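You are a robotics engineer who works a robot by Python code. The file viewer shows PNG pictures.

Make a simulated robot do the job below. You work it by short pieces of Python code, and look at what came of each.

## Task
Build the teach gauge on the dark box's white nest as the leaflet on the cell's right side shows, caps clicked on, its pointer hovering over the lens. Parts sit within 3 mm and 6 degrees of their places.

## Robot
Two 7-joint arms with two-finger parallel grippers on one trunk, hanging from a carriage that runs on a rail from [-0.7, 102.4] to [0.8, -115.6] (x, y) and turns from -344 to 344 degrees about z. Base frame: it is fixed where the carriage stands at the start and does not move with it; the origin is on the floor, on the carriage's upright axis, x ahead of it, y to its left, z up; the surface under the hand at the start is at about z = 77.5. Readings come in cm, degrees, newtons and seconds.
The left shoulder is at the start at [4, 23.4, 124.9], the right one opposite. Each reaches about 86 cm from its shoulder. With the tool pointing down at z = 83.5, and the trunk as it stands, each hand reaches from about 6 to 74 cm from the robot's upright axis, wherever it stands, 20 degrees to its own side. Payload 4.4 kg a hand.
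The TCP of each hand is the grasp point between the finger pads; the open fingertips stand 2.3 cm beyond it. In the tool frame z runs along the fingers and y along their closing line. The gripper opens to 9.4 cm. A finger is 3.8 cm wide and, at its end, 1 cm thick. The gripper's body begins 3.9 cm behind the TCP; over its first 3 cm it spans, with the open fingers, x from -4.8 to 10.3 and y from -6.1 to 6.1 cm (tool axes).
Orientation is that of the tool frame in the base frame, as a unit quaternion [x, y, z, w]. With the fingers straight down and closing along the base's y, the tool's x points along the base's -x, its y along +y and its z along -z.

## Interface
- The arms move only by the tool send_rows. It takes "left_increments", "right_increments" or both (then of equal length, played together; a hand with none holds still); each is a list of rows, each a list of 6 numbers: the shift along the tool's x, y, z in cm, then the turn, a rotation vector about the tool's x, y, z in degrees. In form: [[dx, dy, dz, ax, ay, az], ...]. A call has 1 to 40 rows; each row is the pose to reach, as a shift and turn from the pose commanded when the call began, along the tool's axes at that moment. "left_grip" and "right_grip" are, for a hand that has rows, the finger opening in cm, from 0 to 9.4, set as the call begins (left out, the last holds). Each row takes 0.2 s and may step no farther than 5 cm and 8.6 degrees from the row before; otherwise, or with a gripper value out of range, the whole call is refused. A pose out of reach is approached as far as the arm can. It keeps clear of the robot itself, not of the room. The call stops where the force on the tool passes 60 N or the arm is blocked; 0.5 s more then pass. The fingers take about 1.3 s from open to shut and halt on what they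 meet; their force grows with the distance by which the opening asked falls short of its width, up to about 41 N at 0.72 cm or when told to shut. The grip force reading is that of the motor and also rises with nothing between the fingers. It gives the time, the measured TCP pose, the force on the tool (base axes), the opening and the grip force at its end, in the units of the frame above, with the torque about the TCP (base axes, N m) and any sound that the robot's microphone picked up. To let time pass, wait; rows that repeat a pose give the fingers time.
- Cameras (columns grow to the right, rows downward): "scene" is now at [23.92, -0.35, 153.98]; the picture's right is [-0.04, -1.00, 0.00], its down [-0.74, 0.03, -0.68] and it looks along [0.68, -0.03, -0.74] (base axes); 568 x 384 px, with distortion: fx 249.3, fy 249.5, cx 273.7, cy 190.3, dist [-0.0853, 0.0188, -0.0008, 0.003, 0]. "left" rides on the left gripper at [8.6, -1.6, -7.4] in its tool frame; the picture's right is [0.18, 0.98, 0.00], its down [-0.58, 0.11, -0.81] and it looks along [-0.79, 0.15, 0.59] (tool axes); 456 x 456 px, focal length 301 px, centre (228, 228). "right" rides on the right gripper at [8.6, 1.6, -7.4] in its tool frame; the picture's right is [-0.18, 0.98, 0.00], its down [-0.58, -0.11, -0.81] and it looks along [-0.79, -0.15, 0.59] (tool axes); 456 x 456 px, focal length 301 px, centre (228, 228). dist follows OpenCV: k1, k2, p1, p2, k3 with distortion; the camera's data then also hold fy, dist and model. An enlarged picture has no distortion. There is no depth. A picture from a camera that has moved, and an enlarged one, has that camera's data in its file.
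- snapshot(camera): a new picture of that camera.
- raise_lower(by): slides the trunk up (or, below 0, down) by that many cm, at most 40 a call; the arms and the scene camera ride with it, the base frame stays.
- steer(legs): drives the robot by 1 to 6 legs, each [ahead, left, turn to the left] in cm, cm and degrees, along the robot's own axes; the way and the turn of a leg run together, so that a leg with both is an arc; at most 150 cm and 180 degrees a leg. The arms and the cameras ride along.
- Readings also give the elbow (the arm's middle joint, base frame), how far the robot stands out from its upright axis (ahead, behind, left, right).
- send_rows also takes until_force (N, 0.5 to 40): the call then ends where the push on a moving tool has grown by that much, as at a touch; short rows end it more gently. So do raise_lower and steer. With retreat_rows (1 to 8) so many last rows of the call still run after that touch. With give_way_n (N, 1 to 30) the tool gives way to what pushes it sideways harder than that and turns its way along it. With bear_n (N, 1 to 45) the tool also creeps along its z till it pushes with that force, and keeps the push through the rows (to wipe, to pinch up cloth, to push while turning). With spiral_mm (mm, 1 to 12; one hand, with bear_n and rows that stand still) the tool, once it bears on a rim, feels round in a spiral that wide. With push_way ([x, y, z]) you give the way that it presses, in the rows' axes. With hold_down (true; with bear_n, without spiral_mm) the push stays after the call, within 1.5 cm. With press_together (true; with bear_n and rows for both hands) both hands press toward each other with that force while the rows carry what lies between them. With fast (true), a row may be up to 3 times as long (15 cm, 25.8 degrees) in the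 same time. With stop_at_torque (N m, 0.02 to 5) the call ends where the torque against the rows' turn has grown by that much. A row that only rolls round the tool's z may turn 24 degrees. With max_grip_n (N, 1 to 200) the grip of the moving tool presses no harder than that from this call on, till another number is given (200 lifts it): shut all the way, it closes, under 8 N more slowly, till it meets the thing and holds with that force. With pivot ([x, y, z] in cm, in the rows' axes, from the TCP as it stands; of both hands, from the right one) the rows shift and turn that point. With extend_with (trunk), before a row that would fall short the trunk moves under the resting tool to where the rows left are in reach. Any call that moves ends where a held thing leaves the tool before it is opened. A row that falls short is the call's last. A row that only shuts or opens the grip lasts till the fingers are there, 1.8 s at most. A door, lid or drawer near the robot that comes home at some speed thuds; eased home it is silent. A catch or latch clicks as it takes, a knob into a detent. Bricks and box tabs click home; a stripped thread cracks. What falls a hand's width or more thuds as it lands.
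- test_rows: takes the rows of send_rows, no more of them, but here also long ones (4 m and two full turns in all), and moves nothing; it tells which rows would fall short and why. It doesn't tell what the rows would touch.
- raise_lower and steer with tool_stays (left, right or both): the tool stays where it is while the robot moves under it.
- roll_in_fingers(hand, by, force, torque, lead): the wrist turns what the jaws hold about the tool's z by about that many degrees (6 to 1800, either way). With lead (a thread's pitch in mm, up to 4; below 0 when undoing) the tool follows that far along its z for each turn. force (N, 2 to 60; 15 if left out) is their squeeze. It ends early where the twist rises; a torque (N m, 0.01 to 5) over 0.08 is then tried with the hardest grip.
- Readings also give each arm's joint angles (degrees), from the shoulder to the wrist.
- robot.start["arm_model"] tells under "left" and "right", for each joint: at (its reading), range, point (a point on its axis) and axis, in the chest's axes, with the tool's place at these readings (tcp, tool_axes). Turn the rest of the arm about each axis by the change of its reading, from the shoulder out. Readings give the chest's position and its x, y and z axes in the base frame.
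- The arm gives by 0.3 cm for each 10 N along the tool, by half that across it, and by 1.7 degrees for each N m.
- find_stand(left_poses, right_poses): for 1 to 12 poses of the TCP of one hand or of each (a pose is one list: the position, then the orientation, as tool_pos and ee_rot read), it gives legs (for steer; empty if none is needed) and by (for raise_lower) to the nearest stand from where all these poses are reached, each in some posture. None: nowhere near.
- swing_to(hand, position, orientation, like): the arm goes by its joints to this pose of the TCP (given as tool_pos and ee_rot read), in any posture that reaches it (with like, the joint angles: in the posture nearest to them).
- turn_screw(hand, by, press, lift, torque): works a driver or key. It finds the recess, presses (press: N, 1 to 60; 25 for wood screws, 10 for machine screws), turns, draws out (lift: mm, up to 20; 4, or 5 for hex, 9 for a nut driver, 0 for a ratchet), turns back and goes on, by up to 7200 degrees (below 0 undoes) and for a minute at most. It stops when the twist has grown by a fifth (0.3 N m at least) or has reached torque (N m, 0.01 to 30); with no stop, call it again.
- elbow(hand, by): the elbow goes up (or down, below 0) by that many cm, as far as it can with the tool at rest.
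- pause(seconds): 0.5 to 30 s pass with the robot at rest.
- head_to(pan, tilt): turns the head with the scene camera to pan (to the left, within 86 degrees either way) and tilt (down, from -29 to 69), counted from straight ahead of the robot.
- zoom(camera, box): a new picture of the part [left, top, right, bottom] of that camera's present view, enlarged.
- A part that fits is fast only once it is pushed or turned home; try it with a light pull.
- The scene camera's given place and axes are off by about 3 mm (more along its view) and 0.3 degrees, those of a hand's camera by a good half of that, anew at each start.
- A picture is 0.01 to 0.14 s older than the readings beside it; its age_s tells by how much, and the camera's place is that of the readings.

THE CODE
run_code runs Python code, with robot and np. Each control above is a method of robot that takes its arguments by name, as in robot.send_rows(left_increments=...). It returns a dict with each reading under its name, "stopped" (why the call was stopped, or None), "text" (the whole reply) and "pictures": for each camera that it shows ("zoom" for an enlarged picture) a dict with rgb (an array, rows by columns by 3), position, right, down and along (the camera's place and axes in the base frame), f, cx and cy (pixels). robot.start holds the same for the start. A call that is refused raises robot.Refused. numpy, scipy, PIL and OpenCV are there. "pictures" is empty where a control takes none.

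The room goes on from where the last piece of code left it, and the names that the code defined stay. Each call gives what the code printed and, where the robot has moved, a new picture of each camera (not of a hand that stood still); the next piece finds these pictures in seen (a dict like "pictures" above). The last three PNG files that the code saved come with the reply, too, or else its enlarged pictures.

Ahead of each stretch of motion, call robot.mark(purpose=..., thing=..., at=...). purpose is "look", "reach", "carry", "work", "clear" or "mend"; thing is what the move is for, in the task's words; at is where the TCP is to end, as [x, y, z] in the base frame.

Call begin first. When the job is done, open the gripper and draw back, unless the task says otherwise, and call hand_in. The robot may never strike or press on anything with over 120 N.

Request:
begin()

```text
The code runs in /workdir/runs/start0.
clock: 0.0
left_tool_pos: [49.34, 20.76, 104.24]
left_ee_rot: [0.0, 1.0, 0.0, 0.0]
left_force: [1.1, 0.5, 0.6]
left_moment: [-0.04, -0.01, 0.01]
left_width: 9.41
left_finger_force: 0.1
left_joint angles: [52.8, 36.8, -46.9, 109.5, 66.4, -115.2, 56.1]
left_elbow: [30.17, 44.22, 107.6]
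right_tool_pos: [52.02, -23.96, 98.23]
right_ee_rot: [0.0, 1.0, 0.0, 0.0]
right_force: [0.5, 0.6, -1.1]
right_moment: [0.01, -0.05, 0.01]
right_width: 9.39
right_finger_force: 0.0
right_joint angles: [41.9, 32.3, -36.0, 101.4, 52.1, -115.2, 40.8]
right_elbow: [27.5, -42.0, 102.43]
trunk travel left (down, up): [-38.6, 38.4]
robot x, y, heading: [-0.19, 0.21, 0.0]
stands out: [57.7, 9.4, 52.2, 50.2]
chest position: [-0.05, -0.06, 124.86]
chest axes: [[1.0, 0.0, 0.0], [0.0, 1.0, 0.0], [0.0, 0.0, 1.0]]
head pan, tilt: [-2.5, 47.5]
at 0 s; pictures: scene, right, left
```

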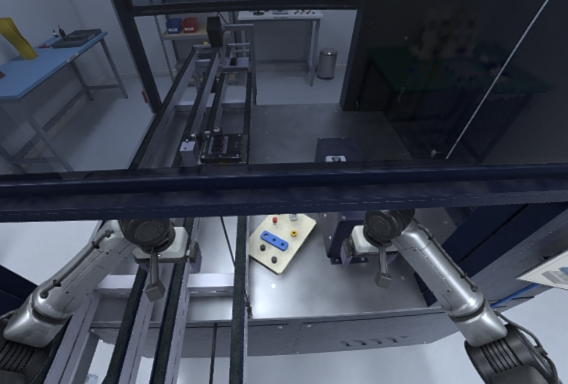

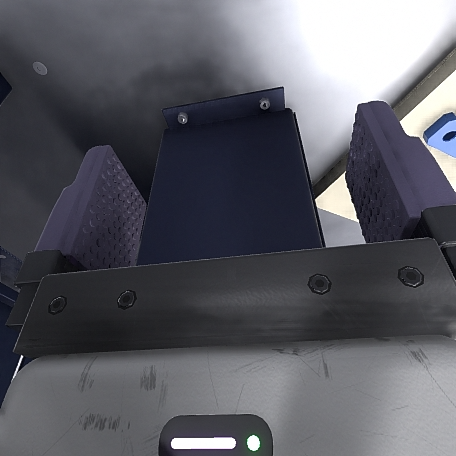

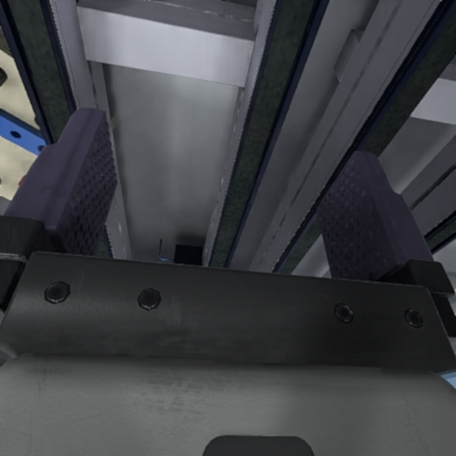

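```python
print(robot.start.keys())
print(robot.start['text'])
print(robot.start['arm_model'])
from PIL import Image
def save(p,name):
    Image.fromarray(p['rgb']).save(name)
z=robot.zoom(camera='scene',box=[235,195,335,285]); print(z['text']); print({k:v for k,v in z['pictures']['zoom'].items() if k!='rgb'}, z['pictures']['zoom']['rgb'].shape)
z=robot.zoom(camera='scene',box=[290,120,390,200])
z=robot.zoom(camera='scene',box=[468,220,568,320])
```

```text
dict_keys(['stopped', 'text', 'clock', 'left_tool_pos', 'left_ee_rot', 'left_force', 'left_moment', 'left_width', 'left_finger_force', 'left_joint angles', 'left_elbow', 'right_tool_pos', 'right_ee_rot', 'right_force', 'right_moment', 'right_width', 'right_finger_force', 'right_joint angles', 'right_elbow', 'trunk travel left (down, up)', 'robot x, y, heading', 'stands out', 'chest position', 'chest axes', 'head pan, tilt', 'pictures', 'arm_model'])
clock: 0.0
left_tool_pos: [49.34, 20.76, 104.24]
left_ee_rot: [0.0, 1.0, 0.0, 0.0]
left_force: [1.1, 0.5, 0.6]
left_moment: [-0.04, -0.01, 0.01]
left_width: 9.41
left_finger_force: 0.1
left_joint angles: [52.8, 36.8, -46.9, 109.5, 66.4, -115.2, 56.1]
left_elbow: [30.17, 44.22, 107.6]
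right_tool_pos: [52.02, -23.96, 98.23]
right_ee_rot: [0.0, 1.0, 0.0, 0.0]
right_force: [0.5, 0.6, -1.1]
right_moment: [0.01, -0.05, 0.01]
right_width: 9.39
right_finger_force: 0.0
right_joint angles: [41.9, 32.3, -36.0, 101.4, 52.1, -115.2, 40.8]
right_elbow: [27.5, -42.0, 102.43]
trunk travel left (down, up): [-38.6, 38.4]
robot x, y, heading: [-0.19, 0.21, 0.0]
stands out: [57.7, 9.4, 52.2, 50.2]
chest position: [-0.05, -0.06, 124.86]
chest axes: [[1.0, 0.0, 0.0], [0.0, 1.0, 0.0], [0.0, 0.0, 1.0]]
head pan, tilt: [-2.5, 47.5]
{'left': {'at': [52.85, 36.84, -46.93, 109.51, 66.42, -115.17, 56.13], 'range': [[-66.0, 170.0], [-23.0, 147.0], [-147.0, 147.0], [2.0, 144.0], [-164.0, 164.0], [-115.0, 115.0], [-172.0, 172.0]], 'point': [[4.0, 16.14, 0.0], [4.0, 23.43, 0.0], [11.17, 30.17, -5.43], [30.27, 44.06, -17.23], [38.2, 37.39, -13.93], [49.38, 20.76, -4.52], [49.38, 20.76, -10.02]], 'axis': [[0.0, -1.0, 0.0], [0.6039, 0.0, 0.797], [-0.6379, -0.5995, 0.4834], [-0.1149, -0.5465, -0.8295], [-0.5048, 0.7513, -0.4251], [-0.8301, -0.5576, 0.0001], [0.0002, -0.0001, 1.0]], 'slides': [False, False, False, False, False, False, False], 'tcp': [49.37, 20.76, -20.72], 'tool_axes': [[-1.0, -0.0003, 0.0002], [-0.0003, 1.0, 0.0001], [-0.0002, 0.0001, -1.0]]}, 'right': {'at': [41.94, 32.35, -35.99, 101.38, 52.1, -115.15, 40.84], 'range': [[-66.0, 170.0], [-23.0, 147.0], [-147.0, 147.0], [2.0, 144.0], [-164.0, 164.0], [-115.0, 115.0], [-172.0, 172.0]], 'point': [[4.0, -16.14, 0.0], [4.0, -23.44, 0.0], [10.34, -29.45, -7.06], [27.68, -41.92, -22.57], [37.05, -37.08, -19.89], [52.2, -23.98, -10.48], [52.2, -23.98, -15.98]], 'axis': [[0.0, -1.0, 0.0], [-0.7439, 0.0, -0.6683], [0.5646, -0.535, -0.6285], [0.1478, -0.6836, 0.7148], [0.6846, 0.5923, 0.4248], [0.654, -0.7565, 0.0007], [0.0003, -0.0007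, -1.0]], 'slides': [False, False, False, False, False, False, False], 'tcp': [52.2, -23.99, -26.68], 'tool_axes': [[-1.0, 0.0, -0.0003], [0.0, 1.0, -0.0007], [0.0003, -0.0007, -1.0]]}}
4.19 times; it has an f, cx and cy of its own
{'position': array([ 23.92,  -0.35, 153.98]), 'right': array([-0.0444, -0.999 ,  0.    ]), 'down': array([-0.7363,  0.0327, -0.6759]), 'along': array([ 0.6752, -0.03  , -0.737 ]), 'f': 1043.6, 'cx': 236.4, 'cy': -19.9, 'age_s': 0.042} (383, 568, 3)
at 0 s; pictures: 002_zoom.png, 003_zoom.png, 004_zoom.png
```

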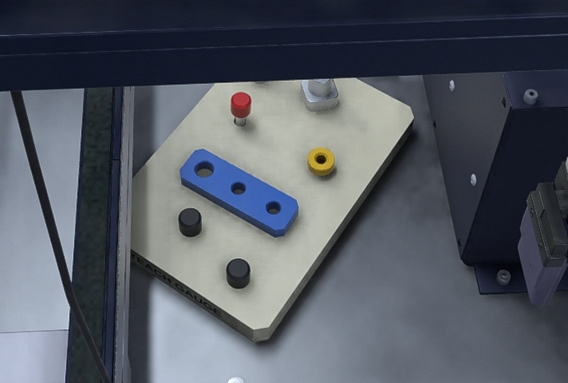

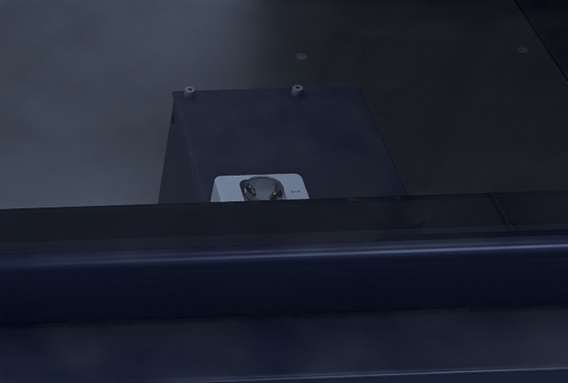

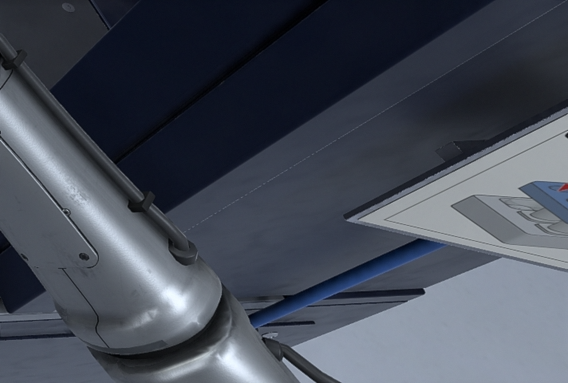

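```python
robot.mark(purpose='look',thing='leaflet',at=[52.02,-23.96,98.23])
r=robot.head_to(pan=-65,tilt=35)
print(r['text'])
print({k:v for k,v in r['pictures']['scene'].items() if k!='rgb'})
```

```text
clock: 1.7
left_tool_pos: [49.34, 20.76, 104.24]
left_ee_rot: [0.0, 1.0, 0.0, 0.0]
left_force: [-0.2, 0.5, 0.4]
left_moment: [0.01, 0.03, -0.02]
left_width: 9.41
left_finger_force: 0.2
left_joint angles: [52.8, 36.8, -46.9, 109.5, 66.4, -115.2, 56.1]
left_elbow: [30.17, 44.22, 107.6]
right_tool_pos: [52.03, -23.96, 98.23]
right_ee_rot: [0.0, 1.0, 0.0, 0.0]
right_force: [-0.3, -0.1, -0.4]
right_moment: [0.02, -0.02, 0.0]
right_width: 9.39
right_finger_force: 0.0
right_joint angles: [41.9, 32.3, -36.0, 101.4, 52.1, -115.2, 40.8]
right_elbow: [27.5, -42.0, 102.43]
trunk travel left (down, up): [-38.6, 38.4]
robot x, y, heading: [-0.19, 0.21, 0.0]
stands out: [57.7, 9.4, 52.2, 50.2]
chest position: [-0.05, -0.06, 124.86]
chest axes: [[1.0, 0.0, 0.0], [0.0, 1.0, 0.0], [0.0, 0.0, 1.0]]
head pan, tilt: [-64.9, 35.0]
Traceback (most recent call last):
  File "code2", line 4, in <module>
    print({k:v for k,v in r['pictures']['scene'].items() if k!='rgb'})
                          ~~~~~~~~~~~~~^^^^^^^^^
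KeyError: 'scene'
at 2 s; pictures: scene
```

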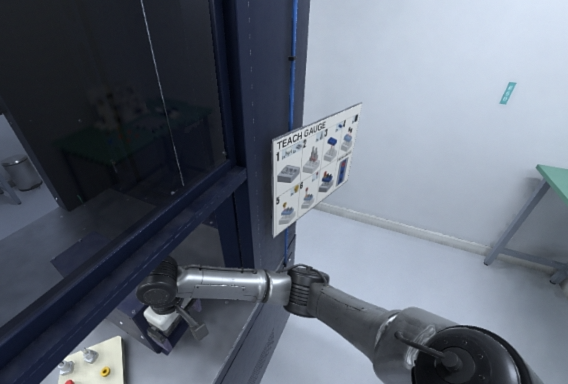

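```python
import cv2
print({k:v for k,v in seen['scene'].items() if k!='rgb'})
def ray(p,u,v):
    if 'dist' in p and p.get('dist') is not None:
        K=np.array([[p['f'],0,p['cx']],[0,p.get('fy',p['f']),p['cy']],[0,0,1]])
        x,y=cv2.undistortPointsIter(np.array([[[u,v]]],float),K,np.array(p['dist'],float),None,None,(3,100,1e-9))[0,0]
    else:
        x,y=(u-p['cx'])/p['f'],(v-p['cy'])/p['f']
    d=x*np.array(p['right'])+y*np.array(p['down'])+np.array(p['along'])
    return np.array(p['position'],float),d/np.linalg.norm(d)
def proj(p,X):
    X=np.atleast_2d(X)-np.array(p['position'])
    x=X@np.array(p['right']);y=X@np.array(p['down']);z=X@np.array(p['along'])
    x=x/z;y=y/z
    if p.get('dist') is not None:
        k1,k2,p1,p2,k3=p['dist'];r2=x*x+y*y;s=1+k1*r2+k2*r2**2+k3*r2**3
        x,y=x*s+2*p1*x*y+p2*(r2+2*x*x),y*s+p1*(r2+2*y*y)+2*p2*x*y
    return np.stack([p['f']*x+p['cx'],p.get('fy',p['f'])*y+p['cy']],-1)
def onz(p,u,v,z):
    o,d=ray(p,u,v);return o+d*(z-o[2])/d[2]
def Z(cam,box):
    return robot.zoom(camera=cam,box=[int(b) for b in box])['pictures']['zoom']
za=Z('scene',[265,95,370,240])
zb=Z('scene',[270,125,365,189])
zc=Z('scene',[268,168,363,232])
```

```text
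{'position': array([ 19.74,  -7.97, 155.82]), 'right': array([-0.9052, -0.425 ,  0.    ]), 'down': array([-0.2436,  0.5188, -0.8194]), 'along': array([ 0.3482, -0.7418, -0.5732]), 'f': 249.3, 'cx': 273.7, 'cy': 190.3, 'fy': 249.5, 'dist': array([-0.0853,  0.0188, -0.0008,  0.003 ,  0.    ]), 'model': 'radial', 'age_s': 0.039}
at 2 s; pictures: 007_zoom.png, 008_zoom.png, 009_zoom.png
```

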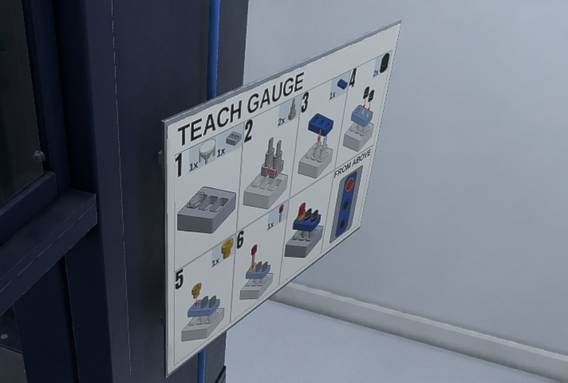

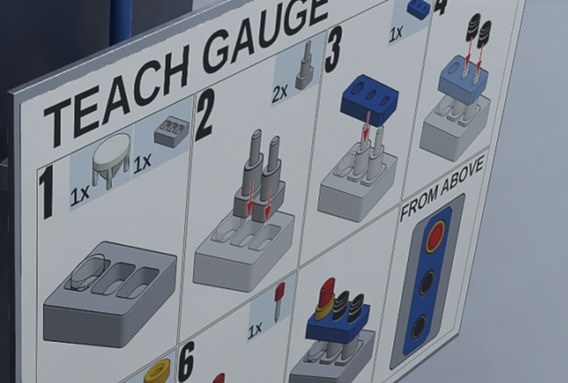

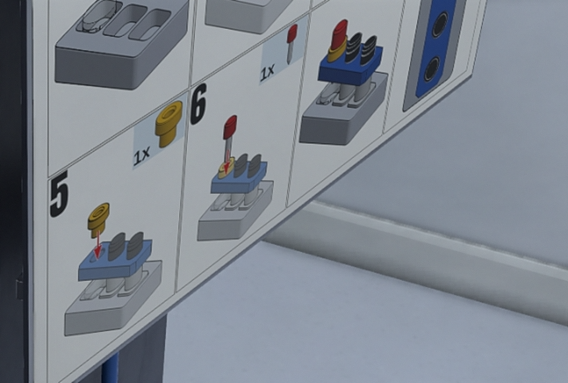

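```python
cs=[(165,121),(401,20),(359,229),(167,376)]
R=[ray(za,*c)[1] for c in cs]; o=ray(za,0,0)[0]
# parallelogram: t0 R0 - t1 R1 + t2 R2 - t3 R3=0
A=np.stack([R[0],-R[1],R[2],-R[3]],1); t=np.linalg.svd(A)[2][-1]; t=t/t[0]*48
P=[o+t[i]*R[i] for i in range(4)]; print(np.round(P,1), np.linalg.norm(P[1]-P[0]),np.linalg.norm(P[3]-P[0]))
W=1800;H=int(W*np.linalg.norm(P[3]-P[0])/np.linalg.norm(P[1]-P[0]))
uu,vv=np.meshgrid(np.linspace(0,1,W),np.linspace(0,1,H))
X=P[0]+uu.reshape(-1,1)*(P[1]-P[0])+vv.reshape(-1,1)*(P[3]-P[0])
acc=np.zeros((H,W,3));wt=np.zeros((H,W,1))
for box in [[270,95,365,159],[270,125,365,189],[268,150,363,214],[268,178,363,242]]:
    z=Z('scene',box); q=proj(z,X).reshape(H,W,2).astype(np.float32)
    im=cv2.remap(z['rgb'],q[...,0],q[...,1],cv2.INTER_CUBIC)
    m=((q[...,0]>2)&(q[...,0]<565)&(q[...,1]>2)&(q[...,1]<380))[...,None]
    acc+=im*m;wt+=m
im=np.clip(acc/np.maximum(wt,1)*1.4,0,255).astype(np.uint8)
Image.fromarray(im).save('leaf.png')
```

```text
[[ 38.6 -47.7 136.7]
 [ 27.2 -81.7 136.8]
 [ 27.2 -82.1 110.3]
 [ 38.7 -48.  110.2]] 35.89726298392613 26.460755610441794
at 2 s; pictures: leaf.png
```

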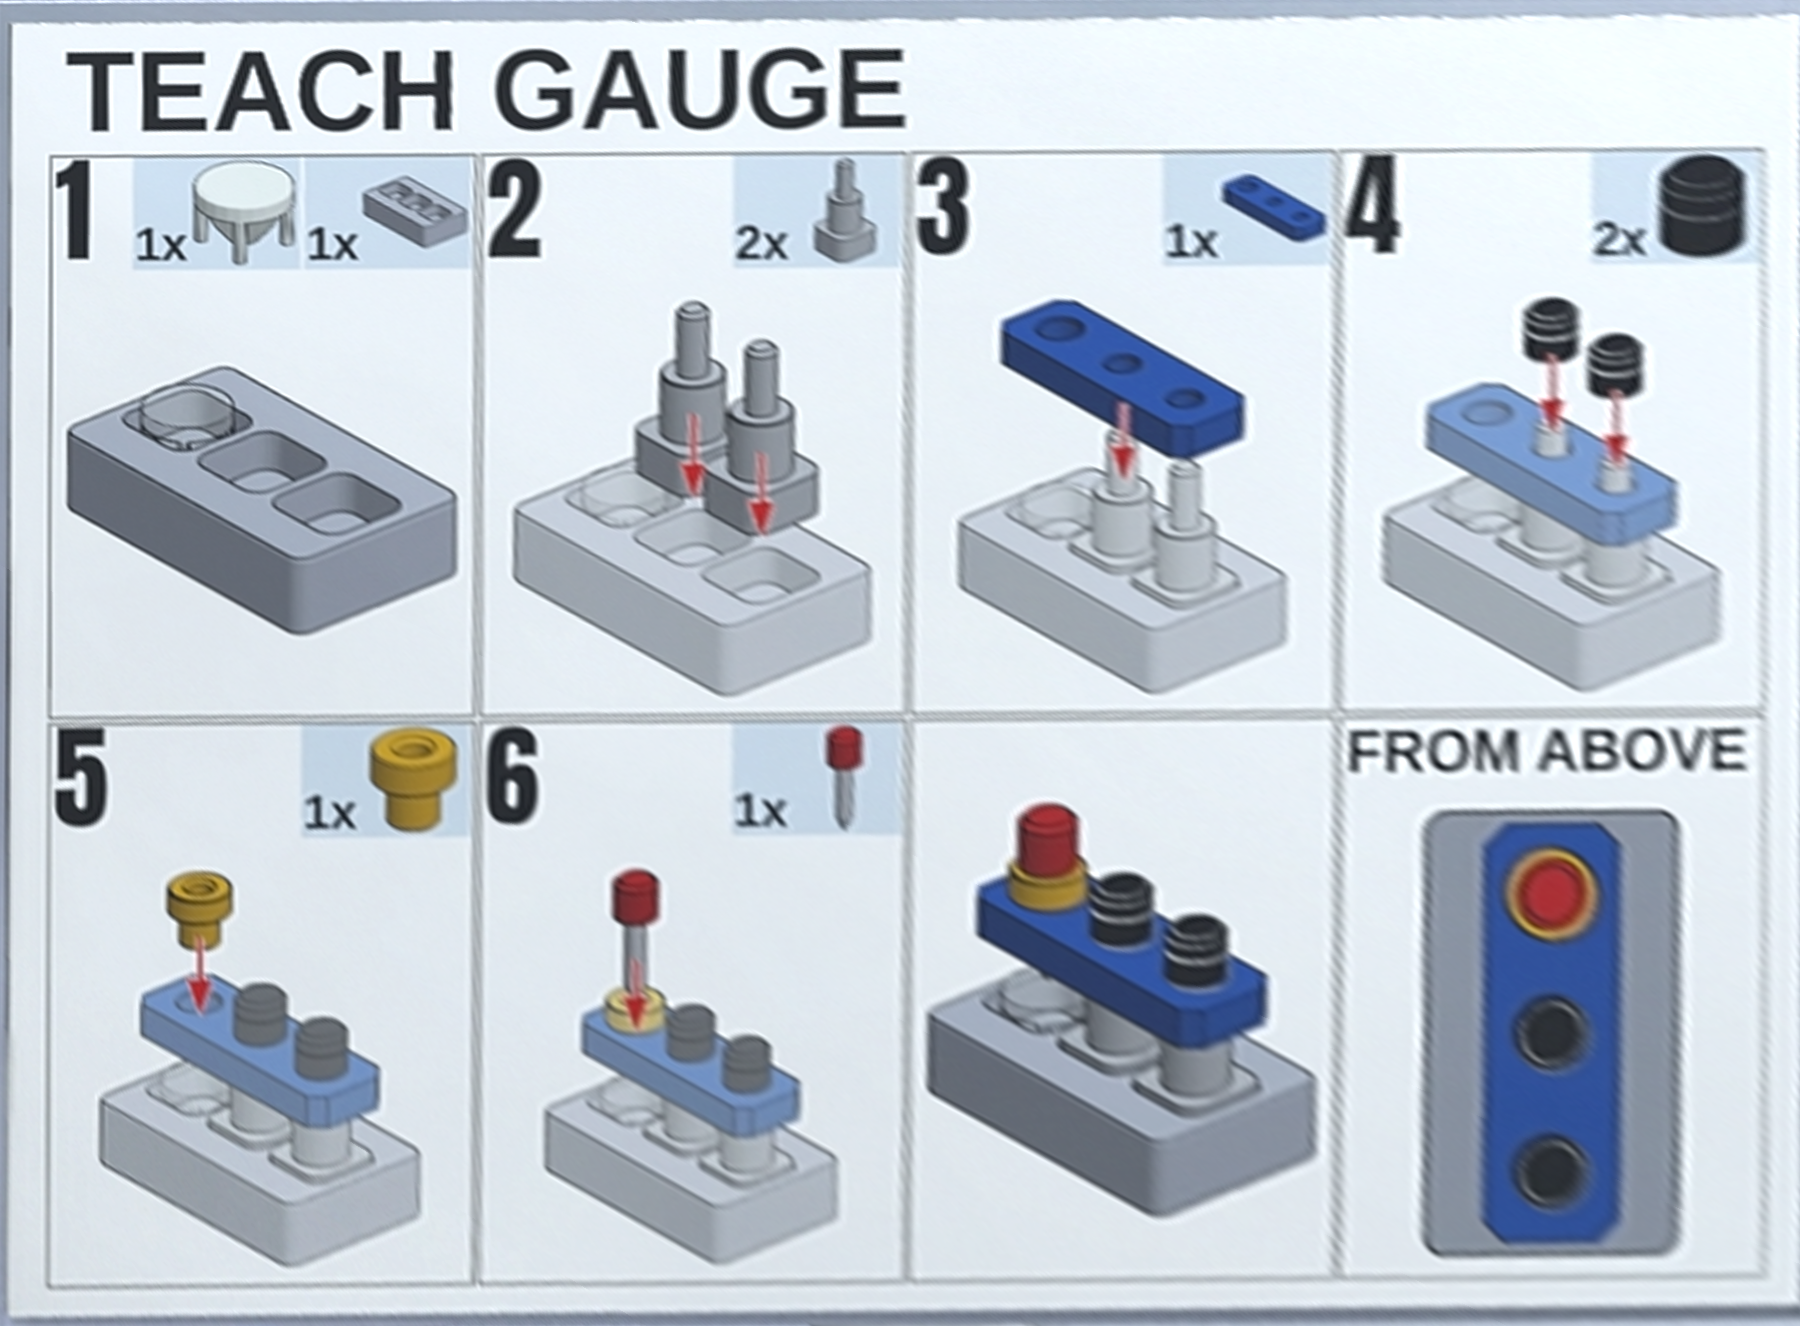

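```python
s2=seen['scene']; s1=robot.start['pictures']['scene']
def gam(im,g=0.6): return (255*(im/255.)**g).astype(np.uint8)
def show(p,name,g=0.7,s=2):
    im=gam(p['rgb'],g); Image.fromarray(cv2.resize(im,None,fx=s,fy=s,interpolation=cv2.INTER_CUBIC)).save(name)
t2=Z('scene',[45,320,140,384]); show(t2,'a.png',1)
n2=Z('scene',[30,205,220,360]); show(n2,'b.png',0.6)
show(s2,'c.png',0.6)
```

```text
at 2 s; pictures: a.png, b.png, c.png
```

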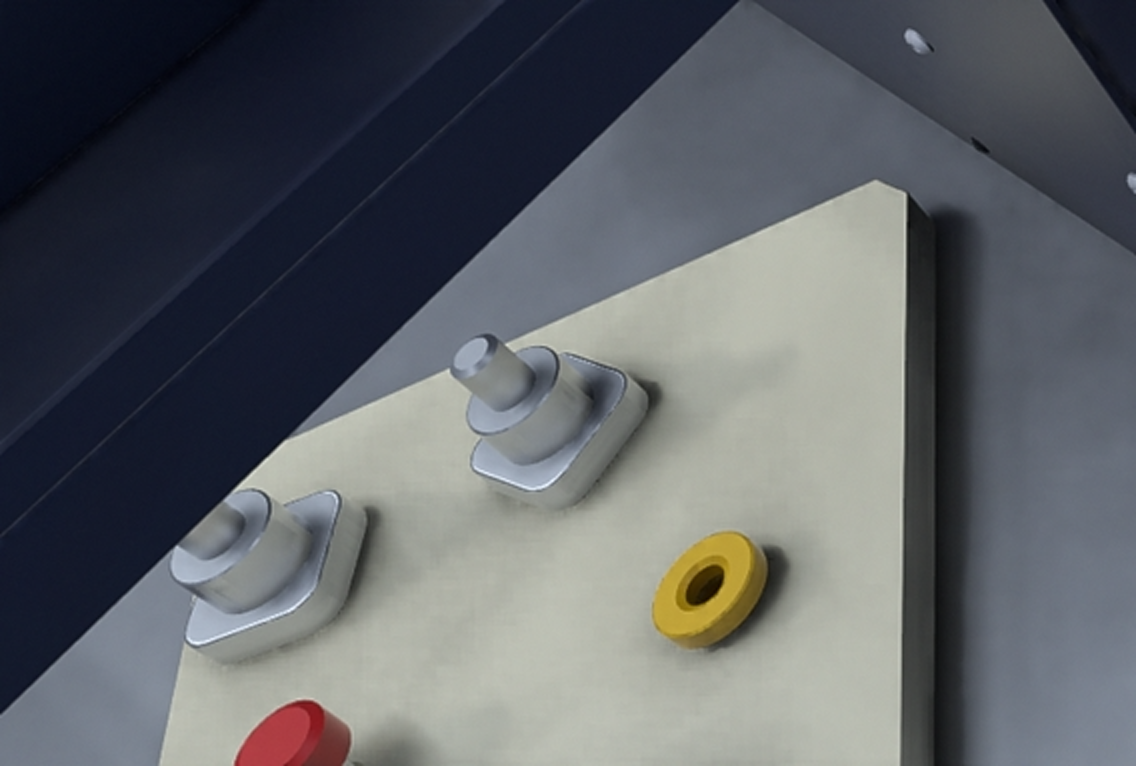

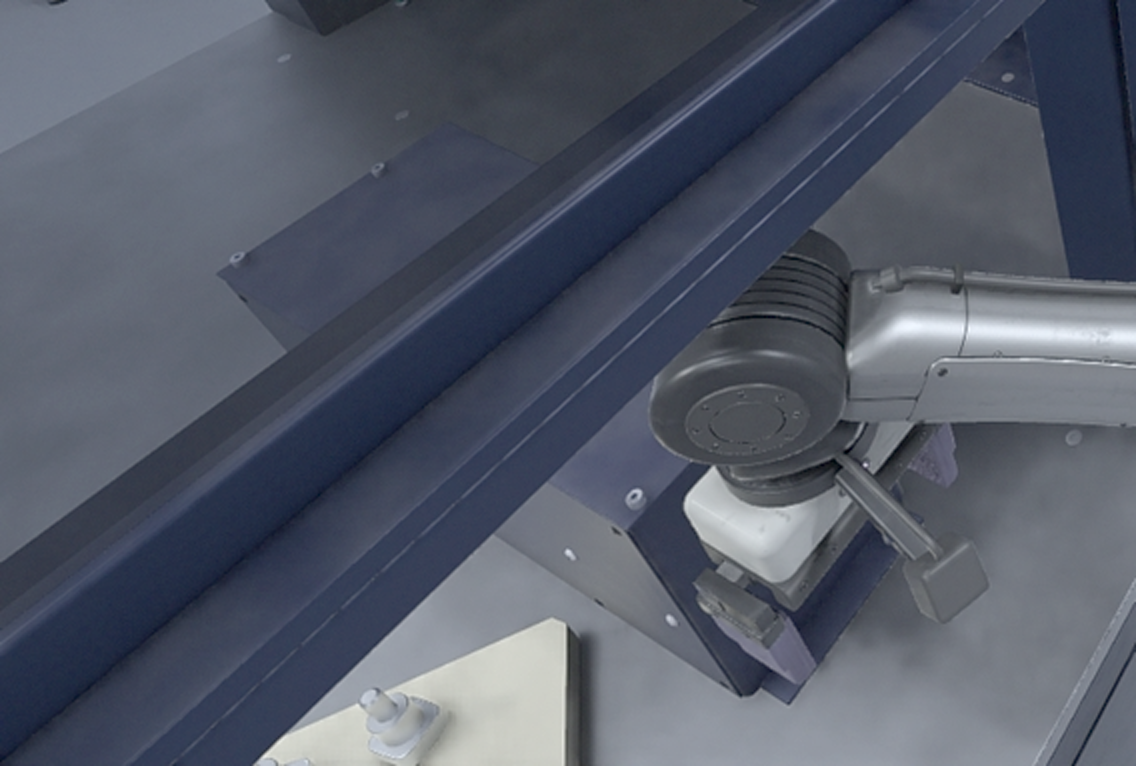

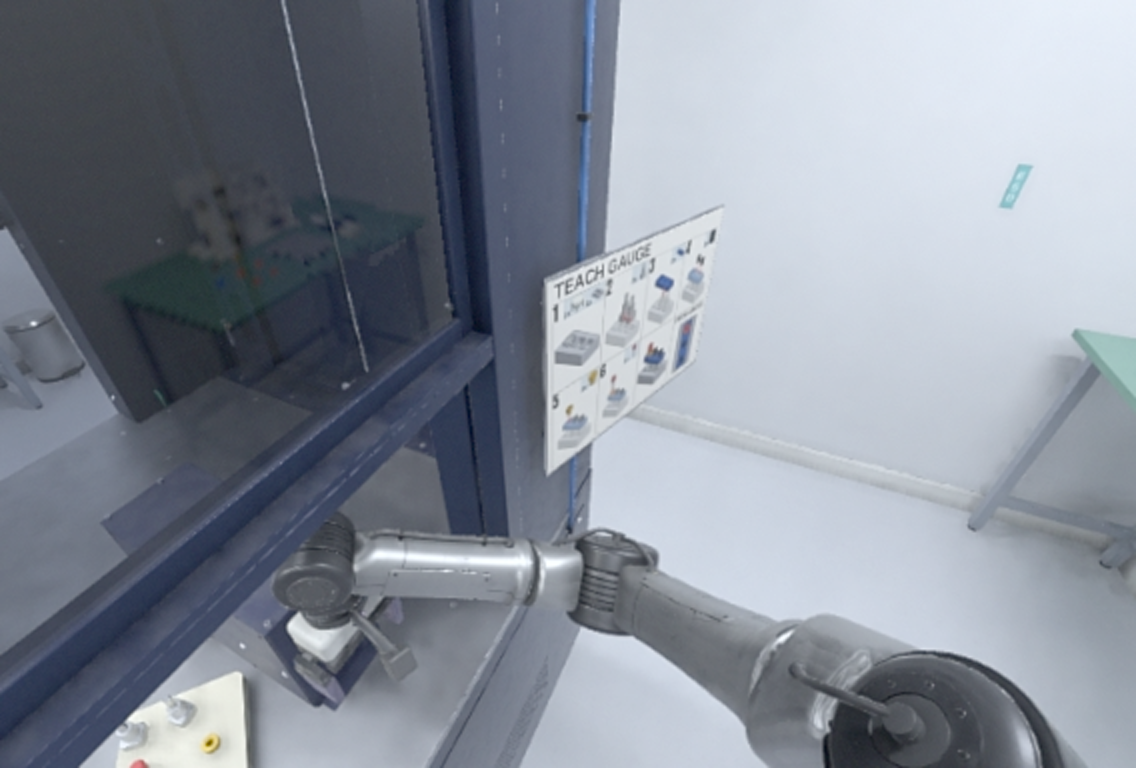

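```python
def tri(rs):
    A=np.zeros((3,3));b=np.zeros(3)
    for o,d in rs:
        M=np.eye(3)-np.outer(d,d);A+=M;b+=M@o
    X=np.linalg.solve(A,b)
    return X,[round(float(np.linalg.norm(np.cross(X-o,d))),3) for o,d in rs]
import glob,os
print(sorted(os.listdir('.')))
im=Image.open('003_zoom.png'); print(im.info)
show(s1,'c.png',0.55,3)
```

```text
['.link', '.mark', '.new', '.shown', 'a.png', 'b.png', 'c.png', 'leaf.png', 'now.json', 'pics', 'printed.txt']
Traceback (most recent call last):
  File "code6", line 9, in <module>
    im=Image.open('003_zoom.png'); print(im.info)
FileNotFoundError: [Errno 2] No such file or directory: '003_zoom.png'
at 2 s; pictures: none, as the robot has not moved
```

```python
print(sorted(os.listdir('pics')))
show(s1,'c.png',0.55,3)
```

```text
['000_left.json', '000_left.png', '000_right.json', '000_right.png', '000_scene.json', '000_scene.png', '001_left.json', '001_left.png', '001_right.json', '001_right.png', '001_scene.json', '001_scene.png', '002_zoom.json', '002_zoom.png', '003_zoom.json', '003_zoom.png', '004_zoom.json', '004_zoom.png', '006_left.json', '006_left.png', '006_right.json', '006_right.png', '006_scene.json', '006_scene.png', '007_zoom.json', '007_zoom.png', '008_zoom.json', '008_zoom.png', '009_zoom.json', '009_zoom.png', '010_zoom.json', '010_zoom.png', '011_zoom.json', '011_zoom.png', '012_zoom.json', '012_zoom.png', '013_zoom.json', '013_zoom.png', '014_zoom.json', '014_zoom.png', '015_zoom.json', '015_zoom.png']
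at 2 s; pictures: c.png
```

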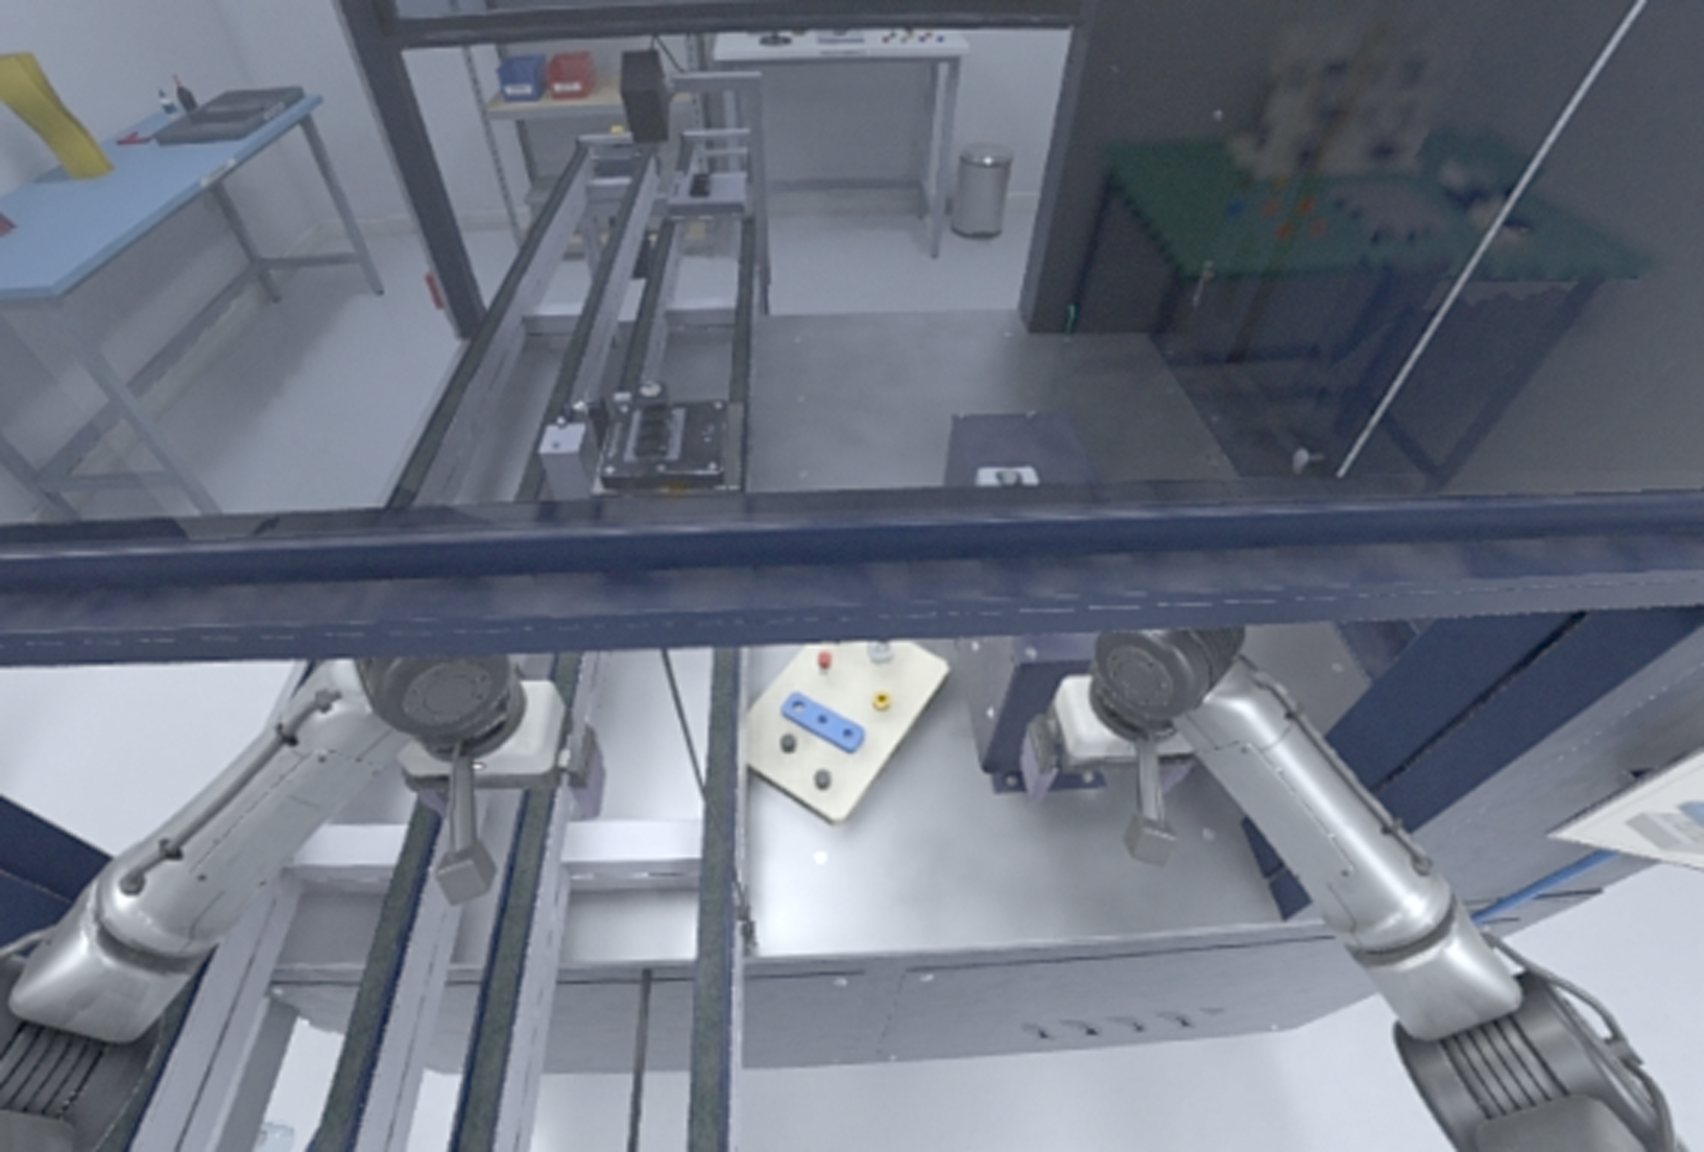

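```python
import json
def load(n):
    p=json.load(open(f'pics/{n}.json')); p['rgb']=np.array(Image.open(f'pics/{n}.png').convert('RGB')); return p
t1=load('002_zoom'); n1=load('003_zoom'); l1=load('004_zoom')
print({k:v for k,v in t1.items() if k!='rgb'})
np.set_printoptions(precision=2,suppress=True)
print('bush',tri([ray(t1,321,159),ray(t2,704/2,584/2)]))
print('ptr',tri([ray(t1,241,99),ray(t2,280/2,742/2)]))
print('tray corner',tri([ray(t1,410,105),ray(t2,876/2,180/2)]))
print('box screw near',tri([ray(t1,531,94),ray(n2,634/2,495/2)]))
print('box screw far l',tri([ray(n1,189.5,89),ray(n2,236/2,257/2)]))
print('box screw far r',tri([ray(n1,297.5,87.5),ray(n2,377/2,167/2)]))
print('leaflet corner',tri([ray(l1,345,217),ray(za,166,376)]))
def plane(p,a,b):
    o,d1=ray(p,*a);_,d2=ray(p,*b);n=np.cross(d1,d2);n/=np.linalg.norm(n);return n,n@o
def line2(pl1,pl2,y):
    return np.linalg.solve(np.array([pl1[0],pl2[0],[0,1,0]]),[pl1[1],pl2[1],y])
pa=plane(s1,(300/3,660/3),(1400/3,615/3)); pb=plane(n2,(255/2,765/2),(1040/2,8/2))
for y in (0,-20,-40): print('bar low edge',line2(pa,pb,y))
for nm,uv in dict(front1=(760/3,955/3),front2=(1300/3,918/3),boxfoot=(997/3,792/3),boxfoot2=(1105/3,787/3),post=(1285/3,915/3)).items(): print(nm,onz(s1,*uv,77.5))
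```

```text
{'position': [23.92, -0.35, 153.98], 'right': [-0.0444, -0.999, 0.0], 'down': [-0.7363, 0.0327, -0.6759], 'along': [0.6752, -0.03, -0.737], 'f': 1043.6, 'cx': 236.4, 'cy': -19.9, 'age_s': 0.042}
bush (array([69.15, -9.07, 83.02]), [0.128, 0.128])
ptr (array([74.27, -2.93, 84.37]), [0.167, 0.167])
tray corner (array([ 74.87, -17.26,  81.72]), [0.224, 0.224])
box screw near (array([ 61.56, -20.3 , 101.47]), [0.063, 0.063])
box screw far l (array([ 95.66, -20.12, 101.96]), [0.175, 0.175])
box screw far r (array([ 95.55, -28.24, 101.92]), [0.166, 0.166])
leaflet corner (array([ 41.77, -54.25, 103.18]), [0.076, 0.076])
bar low edge [ 44.74   0.   126.4 ]
bar low edge [ 45.69 -20.   125.31]
bar low edge [ 46.65 -40.   124.22]
front1 [44.33  4.67 77.5 ]
front2 [ 44.51 -49.33  77.5 ]
boxfoot [ 60.14 -21.31  77.5 ]
boxfoot2 [ 60.02 -33.5   77.5 ]
post [ 44.93 -47.9   77.5 ]
at 2 s; pictures: none, as the robot has not moved
```

```python
L0=robot.start['pictures']['left'];R0=robot.start['pictures']['right']
show(L0,'a.png',0.6,2.5);show(R0,'b.png',0.7,2.5)
print(onz(n1,262,188,104),onz(n1,215,175,103.5),onz(n1,301,174,103.5))
```

```text
[ 82.05 -22.27 104.  ] [ 84.1  -19.63 103.5 ] [ 83.94 -25.41 103.5 ]
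at 2 s; pictures: a.png, b.png
```

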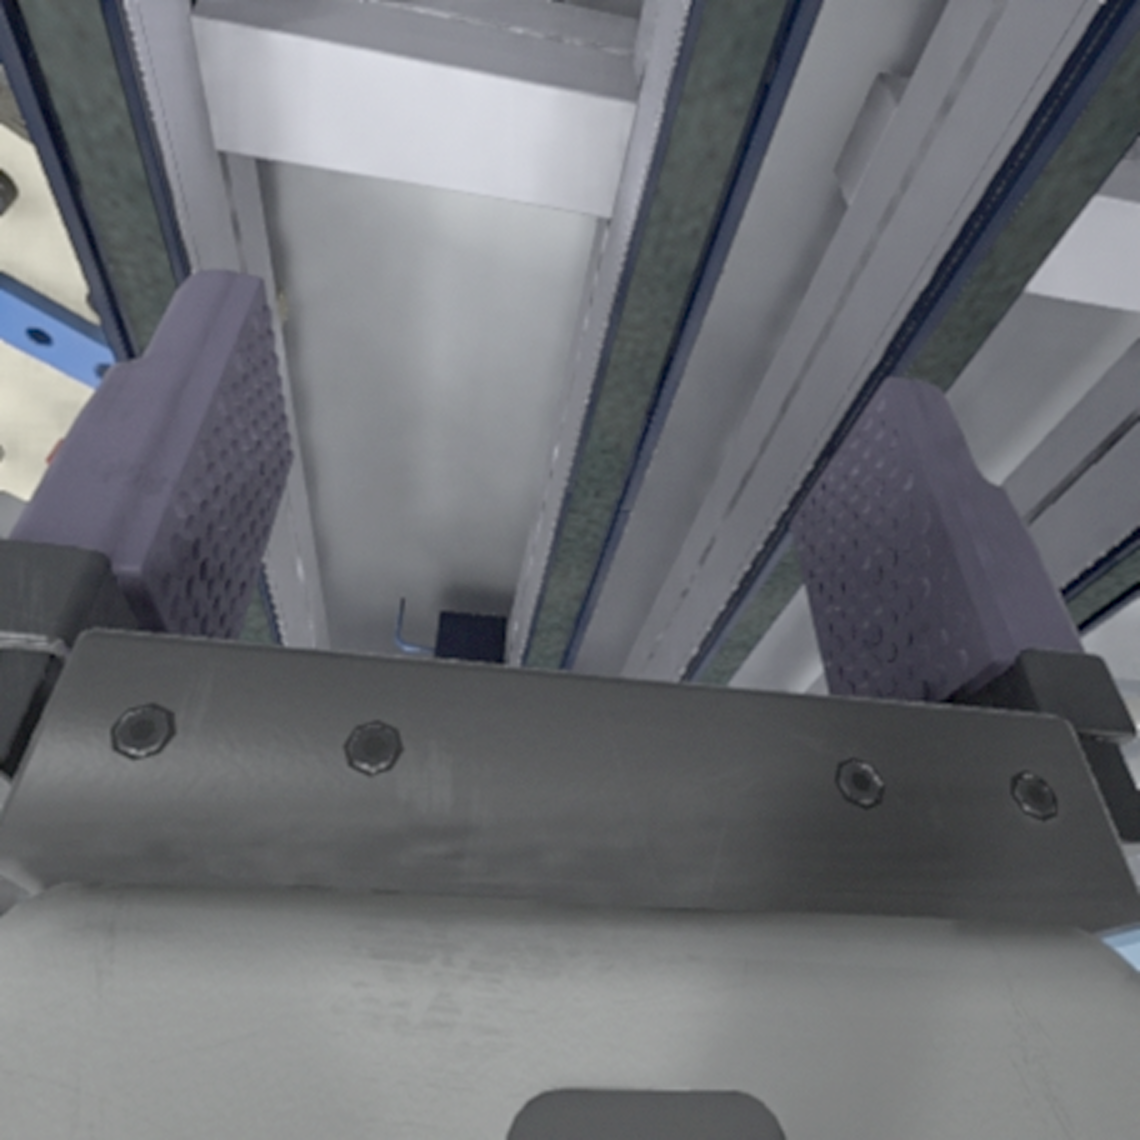

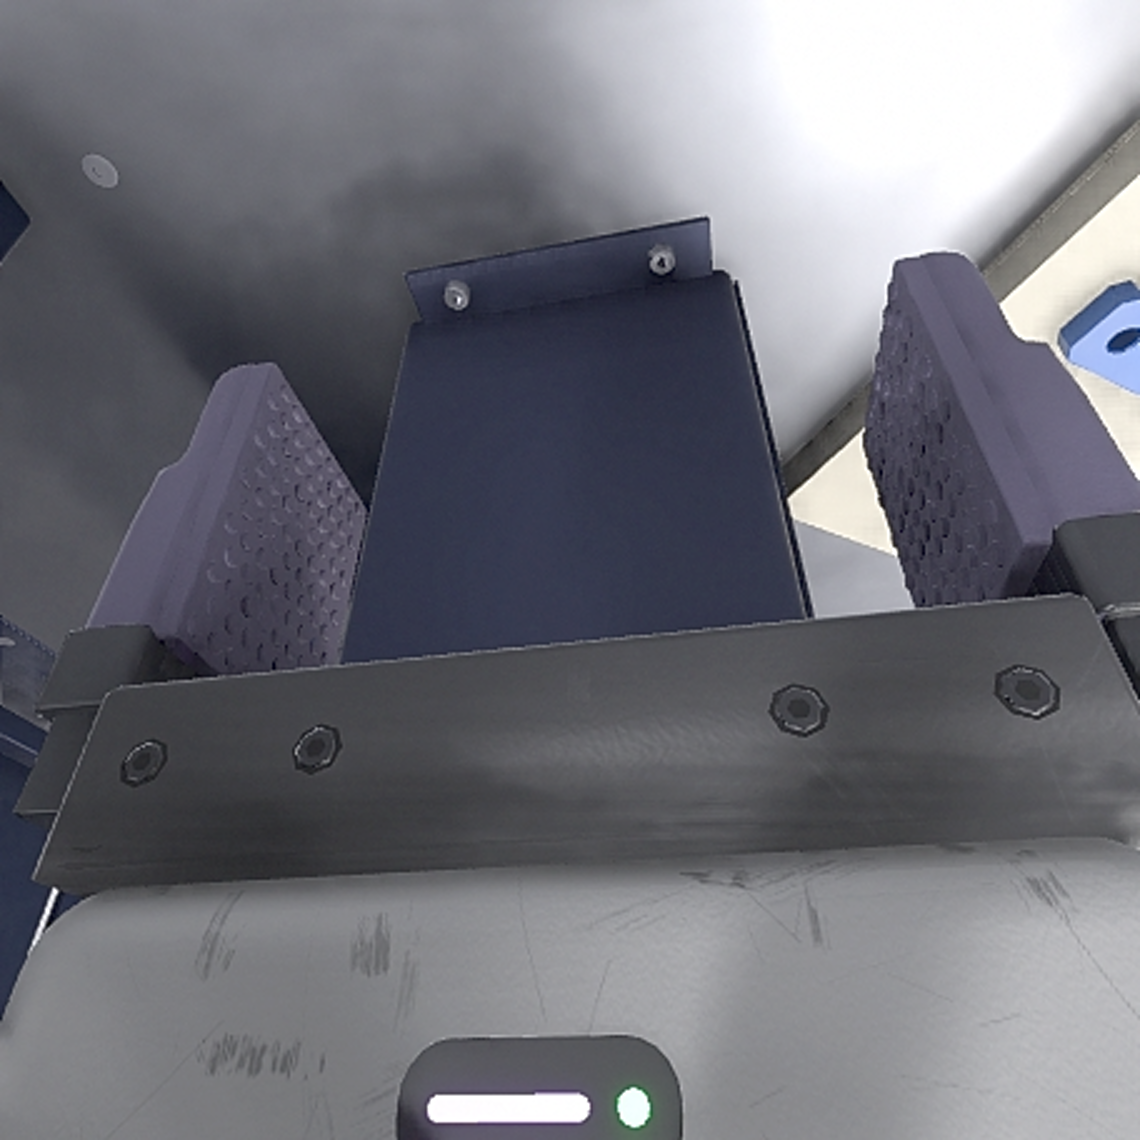

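```python
def linex(pl1,pl2,x): return np.linalg.solve(np.array([pl1[0],pl2[0],[1,0,0]]),[pl1[1],pl2[1],x])
pa=plane(s1,(726/3,660/3),(709/3,1140/3)); pb=plane(L0,(60/2.5,5/2.5),(140/2.5,280/2.5))
for x in (30,50,70):print('belt1',linex(pa,pb,x))
pa=plane(s1,(541/3,795/3),(476/3,1145/3)); pb=plane(L0,(742/2.5,5/2.5),(546/2.5,660/2.5))
for x in (30,50,70):print('belt2',linex(pa,pb,x))
print('bridge hole3',tri([ray(t1,274,208),ray(L0,39/2.5,337/2.5),ray(R0,1127/2.5,339/2.5)]))
print('foot',tri([ray(s1,997/3,792/3),ray(R0,710/2.5,218/2.5)]),tri([ray(s1,1105/3,787/3),ray(R0,405/2.5,273/2.5)]))
print('deck screw',tri([ray(s1,1208/3,833/3),ray(R0,100/2.5,170/2.5)]))
for nm,uv,z in [('cap1',(189,215),83),('cap2',(238,267),83),('h1',(204,169),82.5),('h2',(238,188),82.5),('h3',(274,208),82.5),('bush',(321,159),82.5),('ptr',(241,99),85),('rail',(133,200),95)]:print(nm,onz(t1,*uv,z))
for nm,uv,z in [('post1',(474/2,356/2),87),('post2',(190/2,530/2),87)]:print(nm,onz(t2,*uv,z))
```

```text
belt1 [30.    7.64 88.55]
belt1 [50.    7.65 88.97]
belt1 [70.    7.66 89.4 ]
belt2 [30.   24.02 90.21]
belt2 [50.   24.5  89.32]
belt2 [70.   24.98 88.43]
bridge hole3 (array([67.55, -3.8 , 79.51]), [1.565, 1.435, 0.901])
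foot (array([ 58.2 , -20.31,  80.61]), [0.429, 0.429]) (array([ 58.1 , -31.64,  80.76]), [0.493, 0.493])
deck screw (array([ 56.52, -47.11,  70.2 ]), [0.321, 0.321])
cap1 [64.75  1.46 83.  ]
cap2 [60.28 -2.08 83.  ]
h1 [69.11  0.23 82.5 ]
h2 [67.26 -2.4  82.5 ]
h3 [65.36 -5.11 82.5 ]
bush [69.63 -9.18 82.5 ]
ptr [74.01 -2.95 85.  ]
rail [59.09  4.74 95.  ]
post1 [76.02 -9.56 87.  ]
post2 [78.34 -4.49 87.  ]
at 2 s; pictures: none, as the robot has not moved
```

```python
for p in (L0,R0,s1): print({k:v for k,v in p.items() if k!='rgb'})
print(tri([ray(t1,274,208),ray(L0,39/2.5,337/2.5)]))
print(tri([ray(t1,238,188),ray(L0,39/2.5,337/2.5)]))
print(tri([ray(t1,274,208),ray(R0,1127/2.5,339/2.5)]))
for z in (77.5,80): print(onz(R0,710/2.5,218/2.5,z),onz(R0,405/2.5,273/2.5,z),onz(R0,100/2.5,170/2.5,z),onz(s1,1208/3,833/3,z),onz(t1,479,295,z))
print(tri([ray(t1,479,295),ray(R0,710/2.5,218/2.5)]))
print(tri([ray(t1,503,274),ray(R0,661/2.5,262/2.5)]))
```

```text
{'position': array([ 40.59,  18.99, 111.66]), 'right': array([-0.18,  0.98,  0.  ]), 'down': array([0.58, 0.11, 0.81]), 'along': array([ 0.79,  0.15, -0.59]), 'f': 300.6, 'cx': 228.0, 'cy': 228.0, 'age_s': 0.034}
{'position': array([ 43.41, -22.43, 105.65]), 'right': array([ 0.18,  0.98, -0.  ]), 'down': array([ 0.58, -0.11,  0.81]), 'along': array([ 0.79, -0.15, -0.59]), 'f': 300.6, 'cx': 228.0, 'cy': 228.0, 'age_s': 0.039}
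{'position': array([ 23.92,  -0.35, 153.98]), 'right': array([-0.04, -1.  ,  0.  ]), 'down': array([-0.74,  0.03, -0.68]), 'along': array([ 0.68, -0.03, -0.74]), 'f': 249.3, 'cx': 273.7, 'cy': 190.3, 'fy': 249.5, 'dist': array([-0.09,  0.02, -0.  ,  0.  ,  0.  ]), 'model': 'radial', 'age_s': 0.042}
(array([69.91, -5.07, 76.75]), [1.152, 1.152])
(array([68.38, -2.52, 80.32]), [0.18, 0.18])
(array([65.27, -4.99, 81.8 ]), [0.455, 0.455])
[ 59.5  -19.95  77.5 ] [ 59.56 -32.37  77.5 ] [ 53.56 -41.9   77.5 ] [ 53.99 -43.18  77.5 ] [ 59.9  -20.86  77.5 ]
[ 58.07 -20.17  80.  ] [ 58.13 -31.49  80.  ] [ 52.66 -40.17  80.  ] [ 53.   -41.78  80.  ] [ 58.73 -20.19  80.  ]
(array([ 58.61, -20.19,  79.61]), [0.282, 0.282])
(array([ 59.88, -22.15,  80.03]), [0.42, 0.42])
at 2 s; pictures: none, as the robot has not moved
```

```python
def onax(p,u,v,ax,val):
    o,d=ray(p,u,v);return o+d*(val-o[ax])/d[ax]
for uv in [(492,337),(494,363),(507,533),(470,332),(455,318),(466,385),(425,420),(432,425)]:
    print(uv,onax(s2,uv[0]/2,uv[1]/2,1,-47.5),onax(s2,uv[0]/2,uv[1]/2,0,44.6))
for uv in [(0,795),(110,855),(0,870),(70,910)]: print('left post',onax(s1,uv[0]/3,uv[1]/3,0,44.6),onax(s1,uv[0]/3,uv[1]/3,0,54))
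b2=Z('scene',[195,140,275,230]); show(b2,'a.png',0.5)
print(robot.find_stand(right_poses=[[82,-22,114,0,1,0,0],[78,-4,85,0,1,0,0],[60,-2,84,0,1,0,0]]))
print(robot.test_rows(right_increments=[[-5,15,0,0,0,0],[-20,15,10,0,0,0]]))
```

```text
(492, 337) [ 44.87 -47.5  129.03] [ 44.6  -47.07 129.32]
(494, 363) [ 44.85 -47.5  125.71] [ 44.6  -47.1  126.01]
(507, 533) [ 44.85 -47.5   96.12] [ 44.6  -47.11  96.72]
(470, 332) [ 47.67 -47.5  128.98] [ 44.6  -43.15 131.93]
(455, 318) [ 49.48 -47.5  130.3 ] [ 44.6  -41.01 134.49]
(466, 385) [ 49.02 -47.5  121.45] [ 44.6  -41.54 126.63]
(425, 420) [ 56.45 -47.5  113.43] [ 44.6  -34.74 127.11]
(432, 425) [ 55.38 -47.5  112.94] [ 44.6  -35.55 125.91]
left post [ 44.6   50.86 112.92] [54.   74.14 94.25]
left post [ 44.6   50.69 103.3 ] [54.   73.89 80.27]
left post [ 44.6   61.74 100.6 ] [54.   89.96 76.34]
left post [44.6  63.39 91.5 ] [54.   92.37 63.1 ]
{'stopped': None, 'text': 'legs: [[0.0, 0.0, 60.0]]\nby: -10.0', 'legs': [[0.0, 0.0, 60.0]], 'by': -10.0, 'pictures': {}}
{'stopped': None, 'text': 'right hand would fall short: row 2 (row 2: the arm is stretched; short by 2.5 cm and 0.0 degrees; the last pose is in reach with the trunk moved by -15.0 cm; with extend_with the robot looks for a place from which the rows are in reach)', 'right hand would fall short': 'row 2 (row 2: the arm is stretched; short by 2.5 cm and 0.0 degrees; the last pose is in reach with the trunk moved by -15.0 cm; with extend_with the robot looks for a place from which the rows are in reach)', 'pictures': {}}
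at 2 s; pictures: scene, a.png
```

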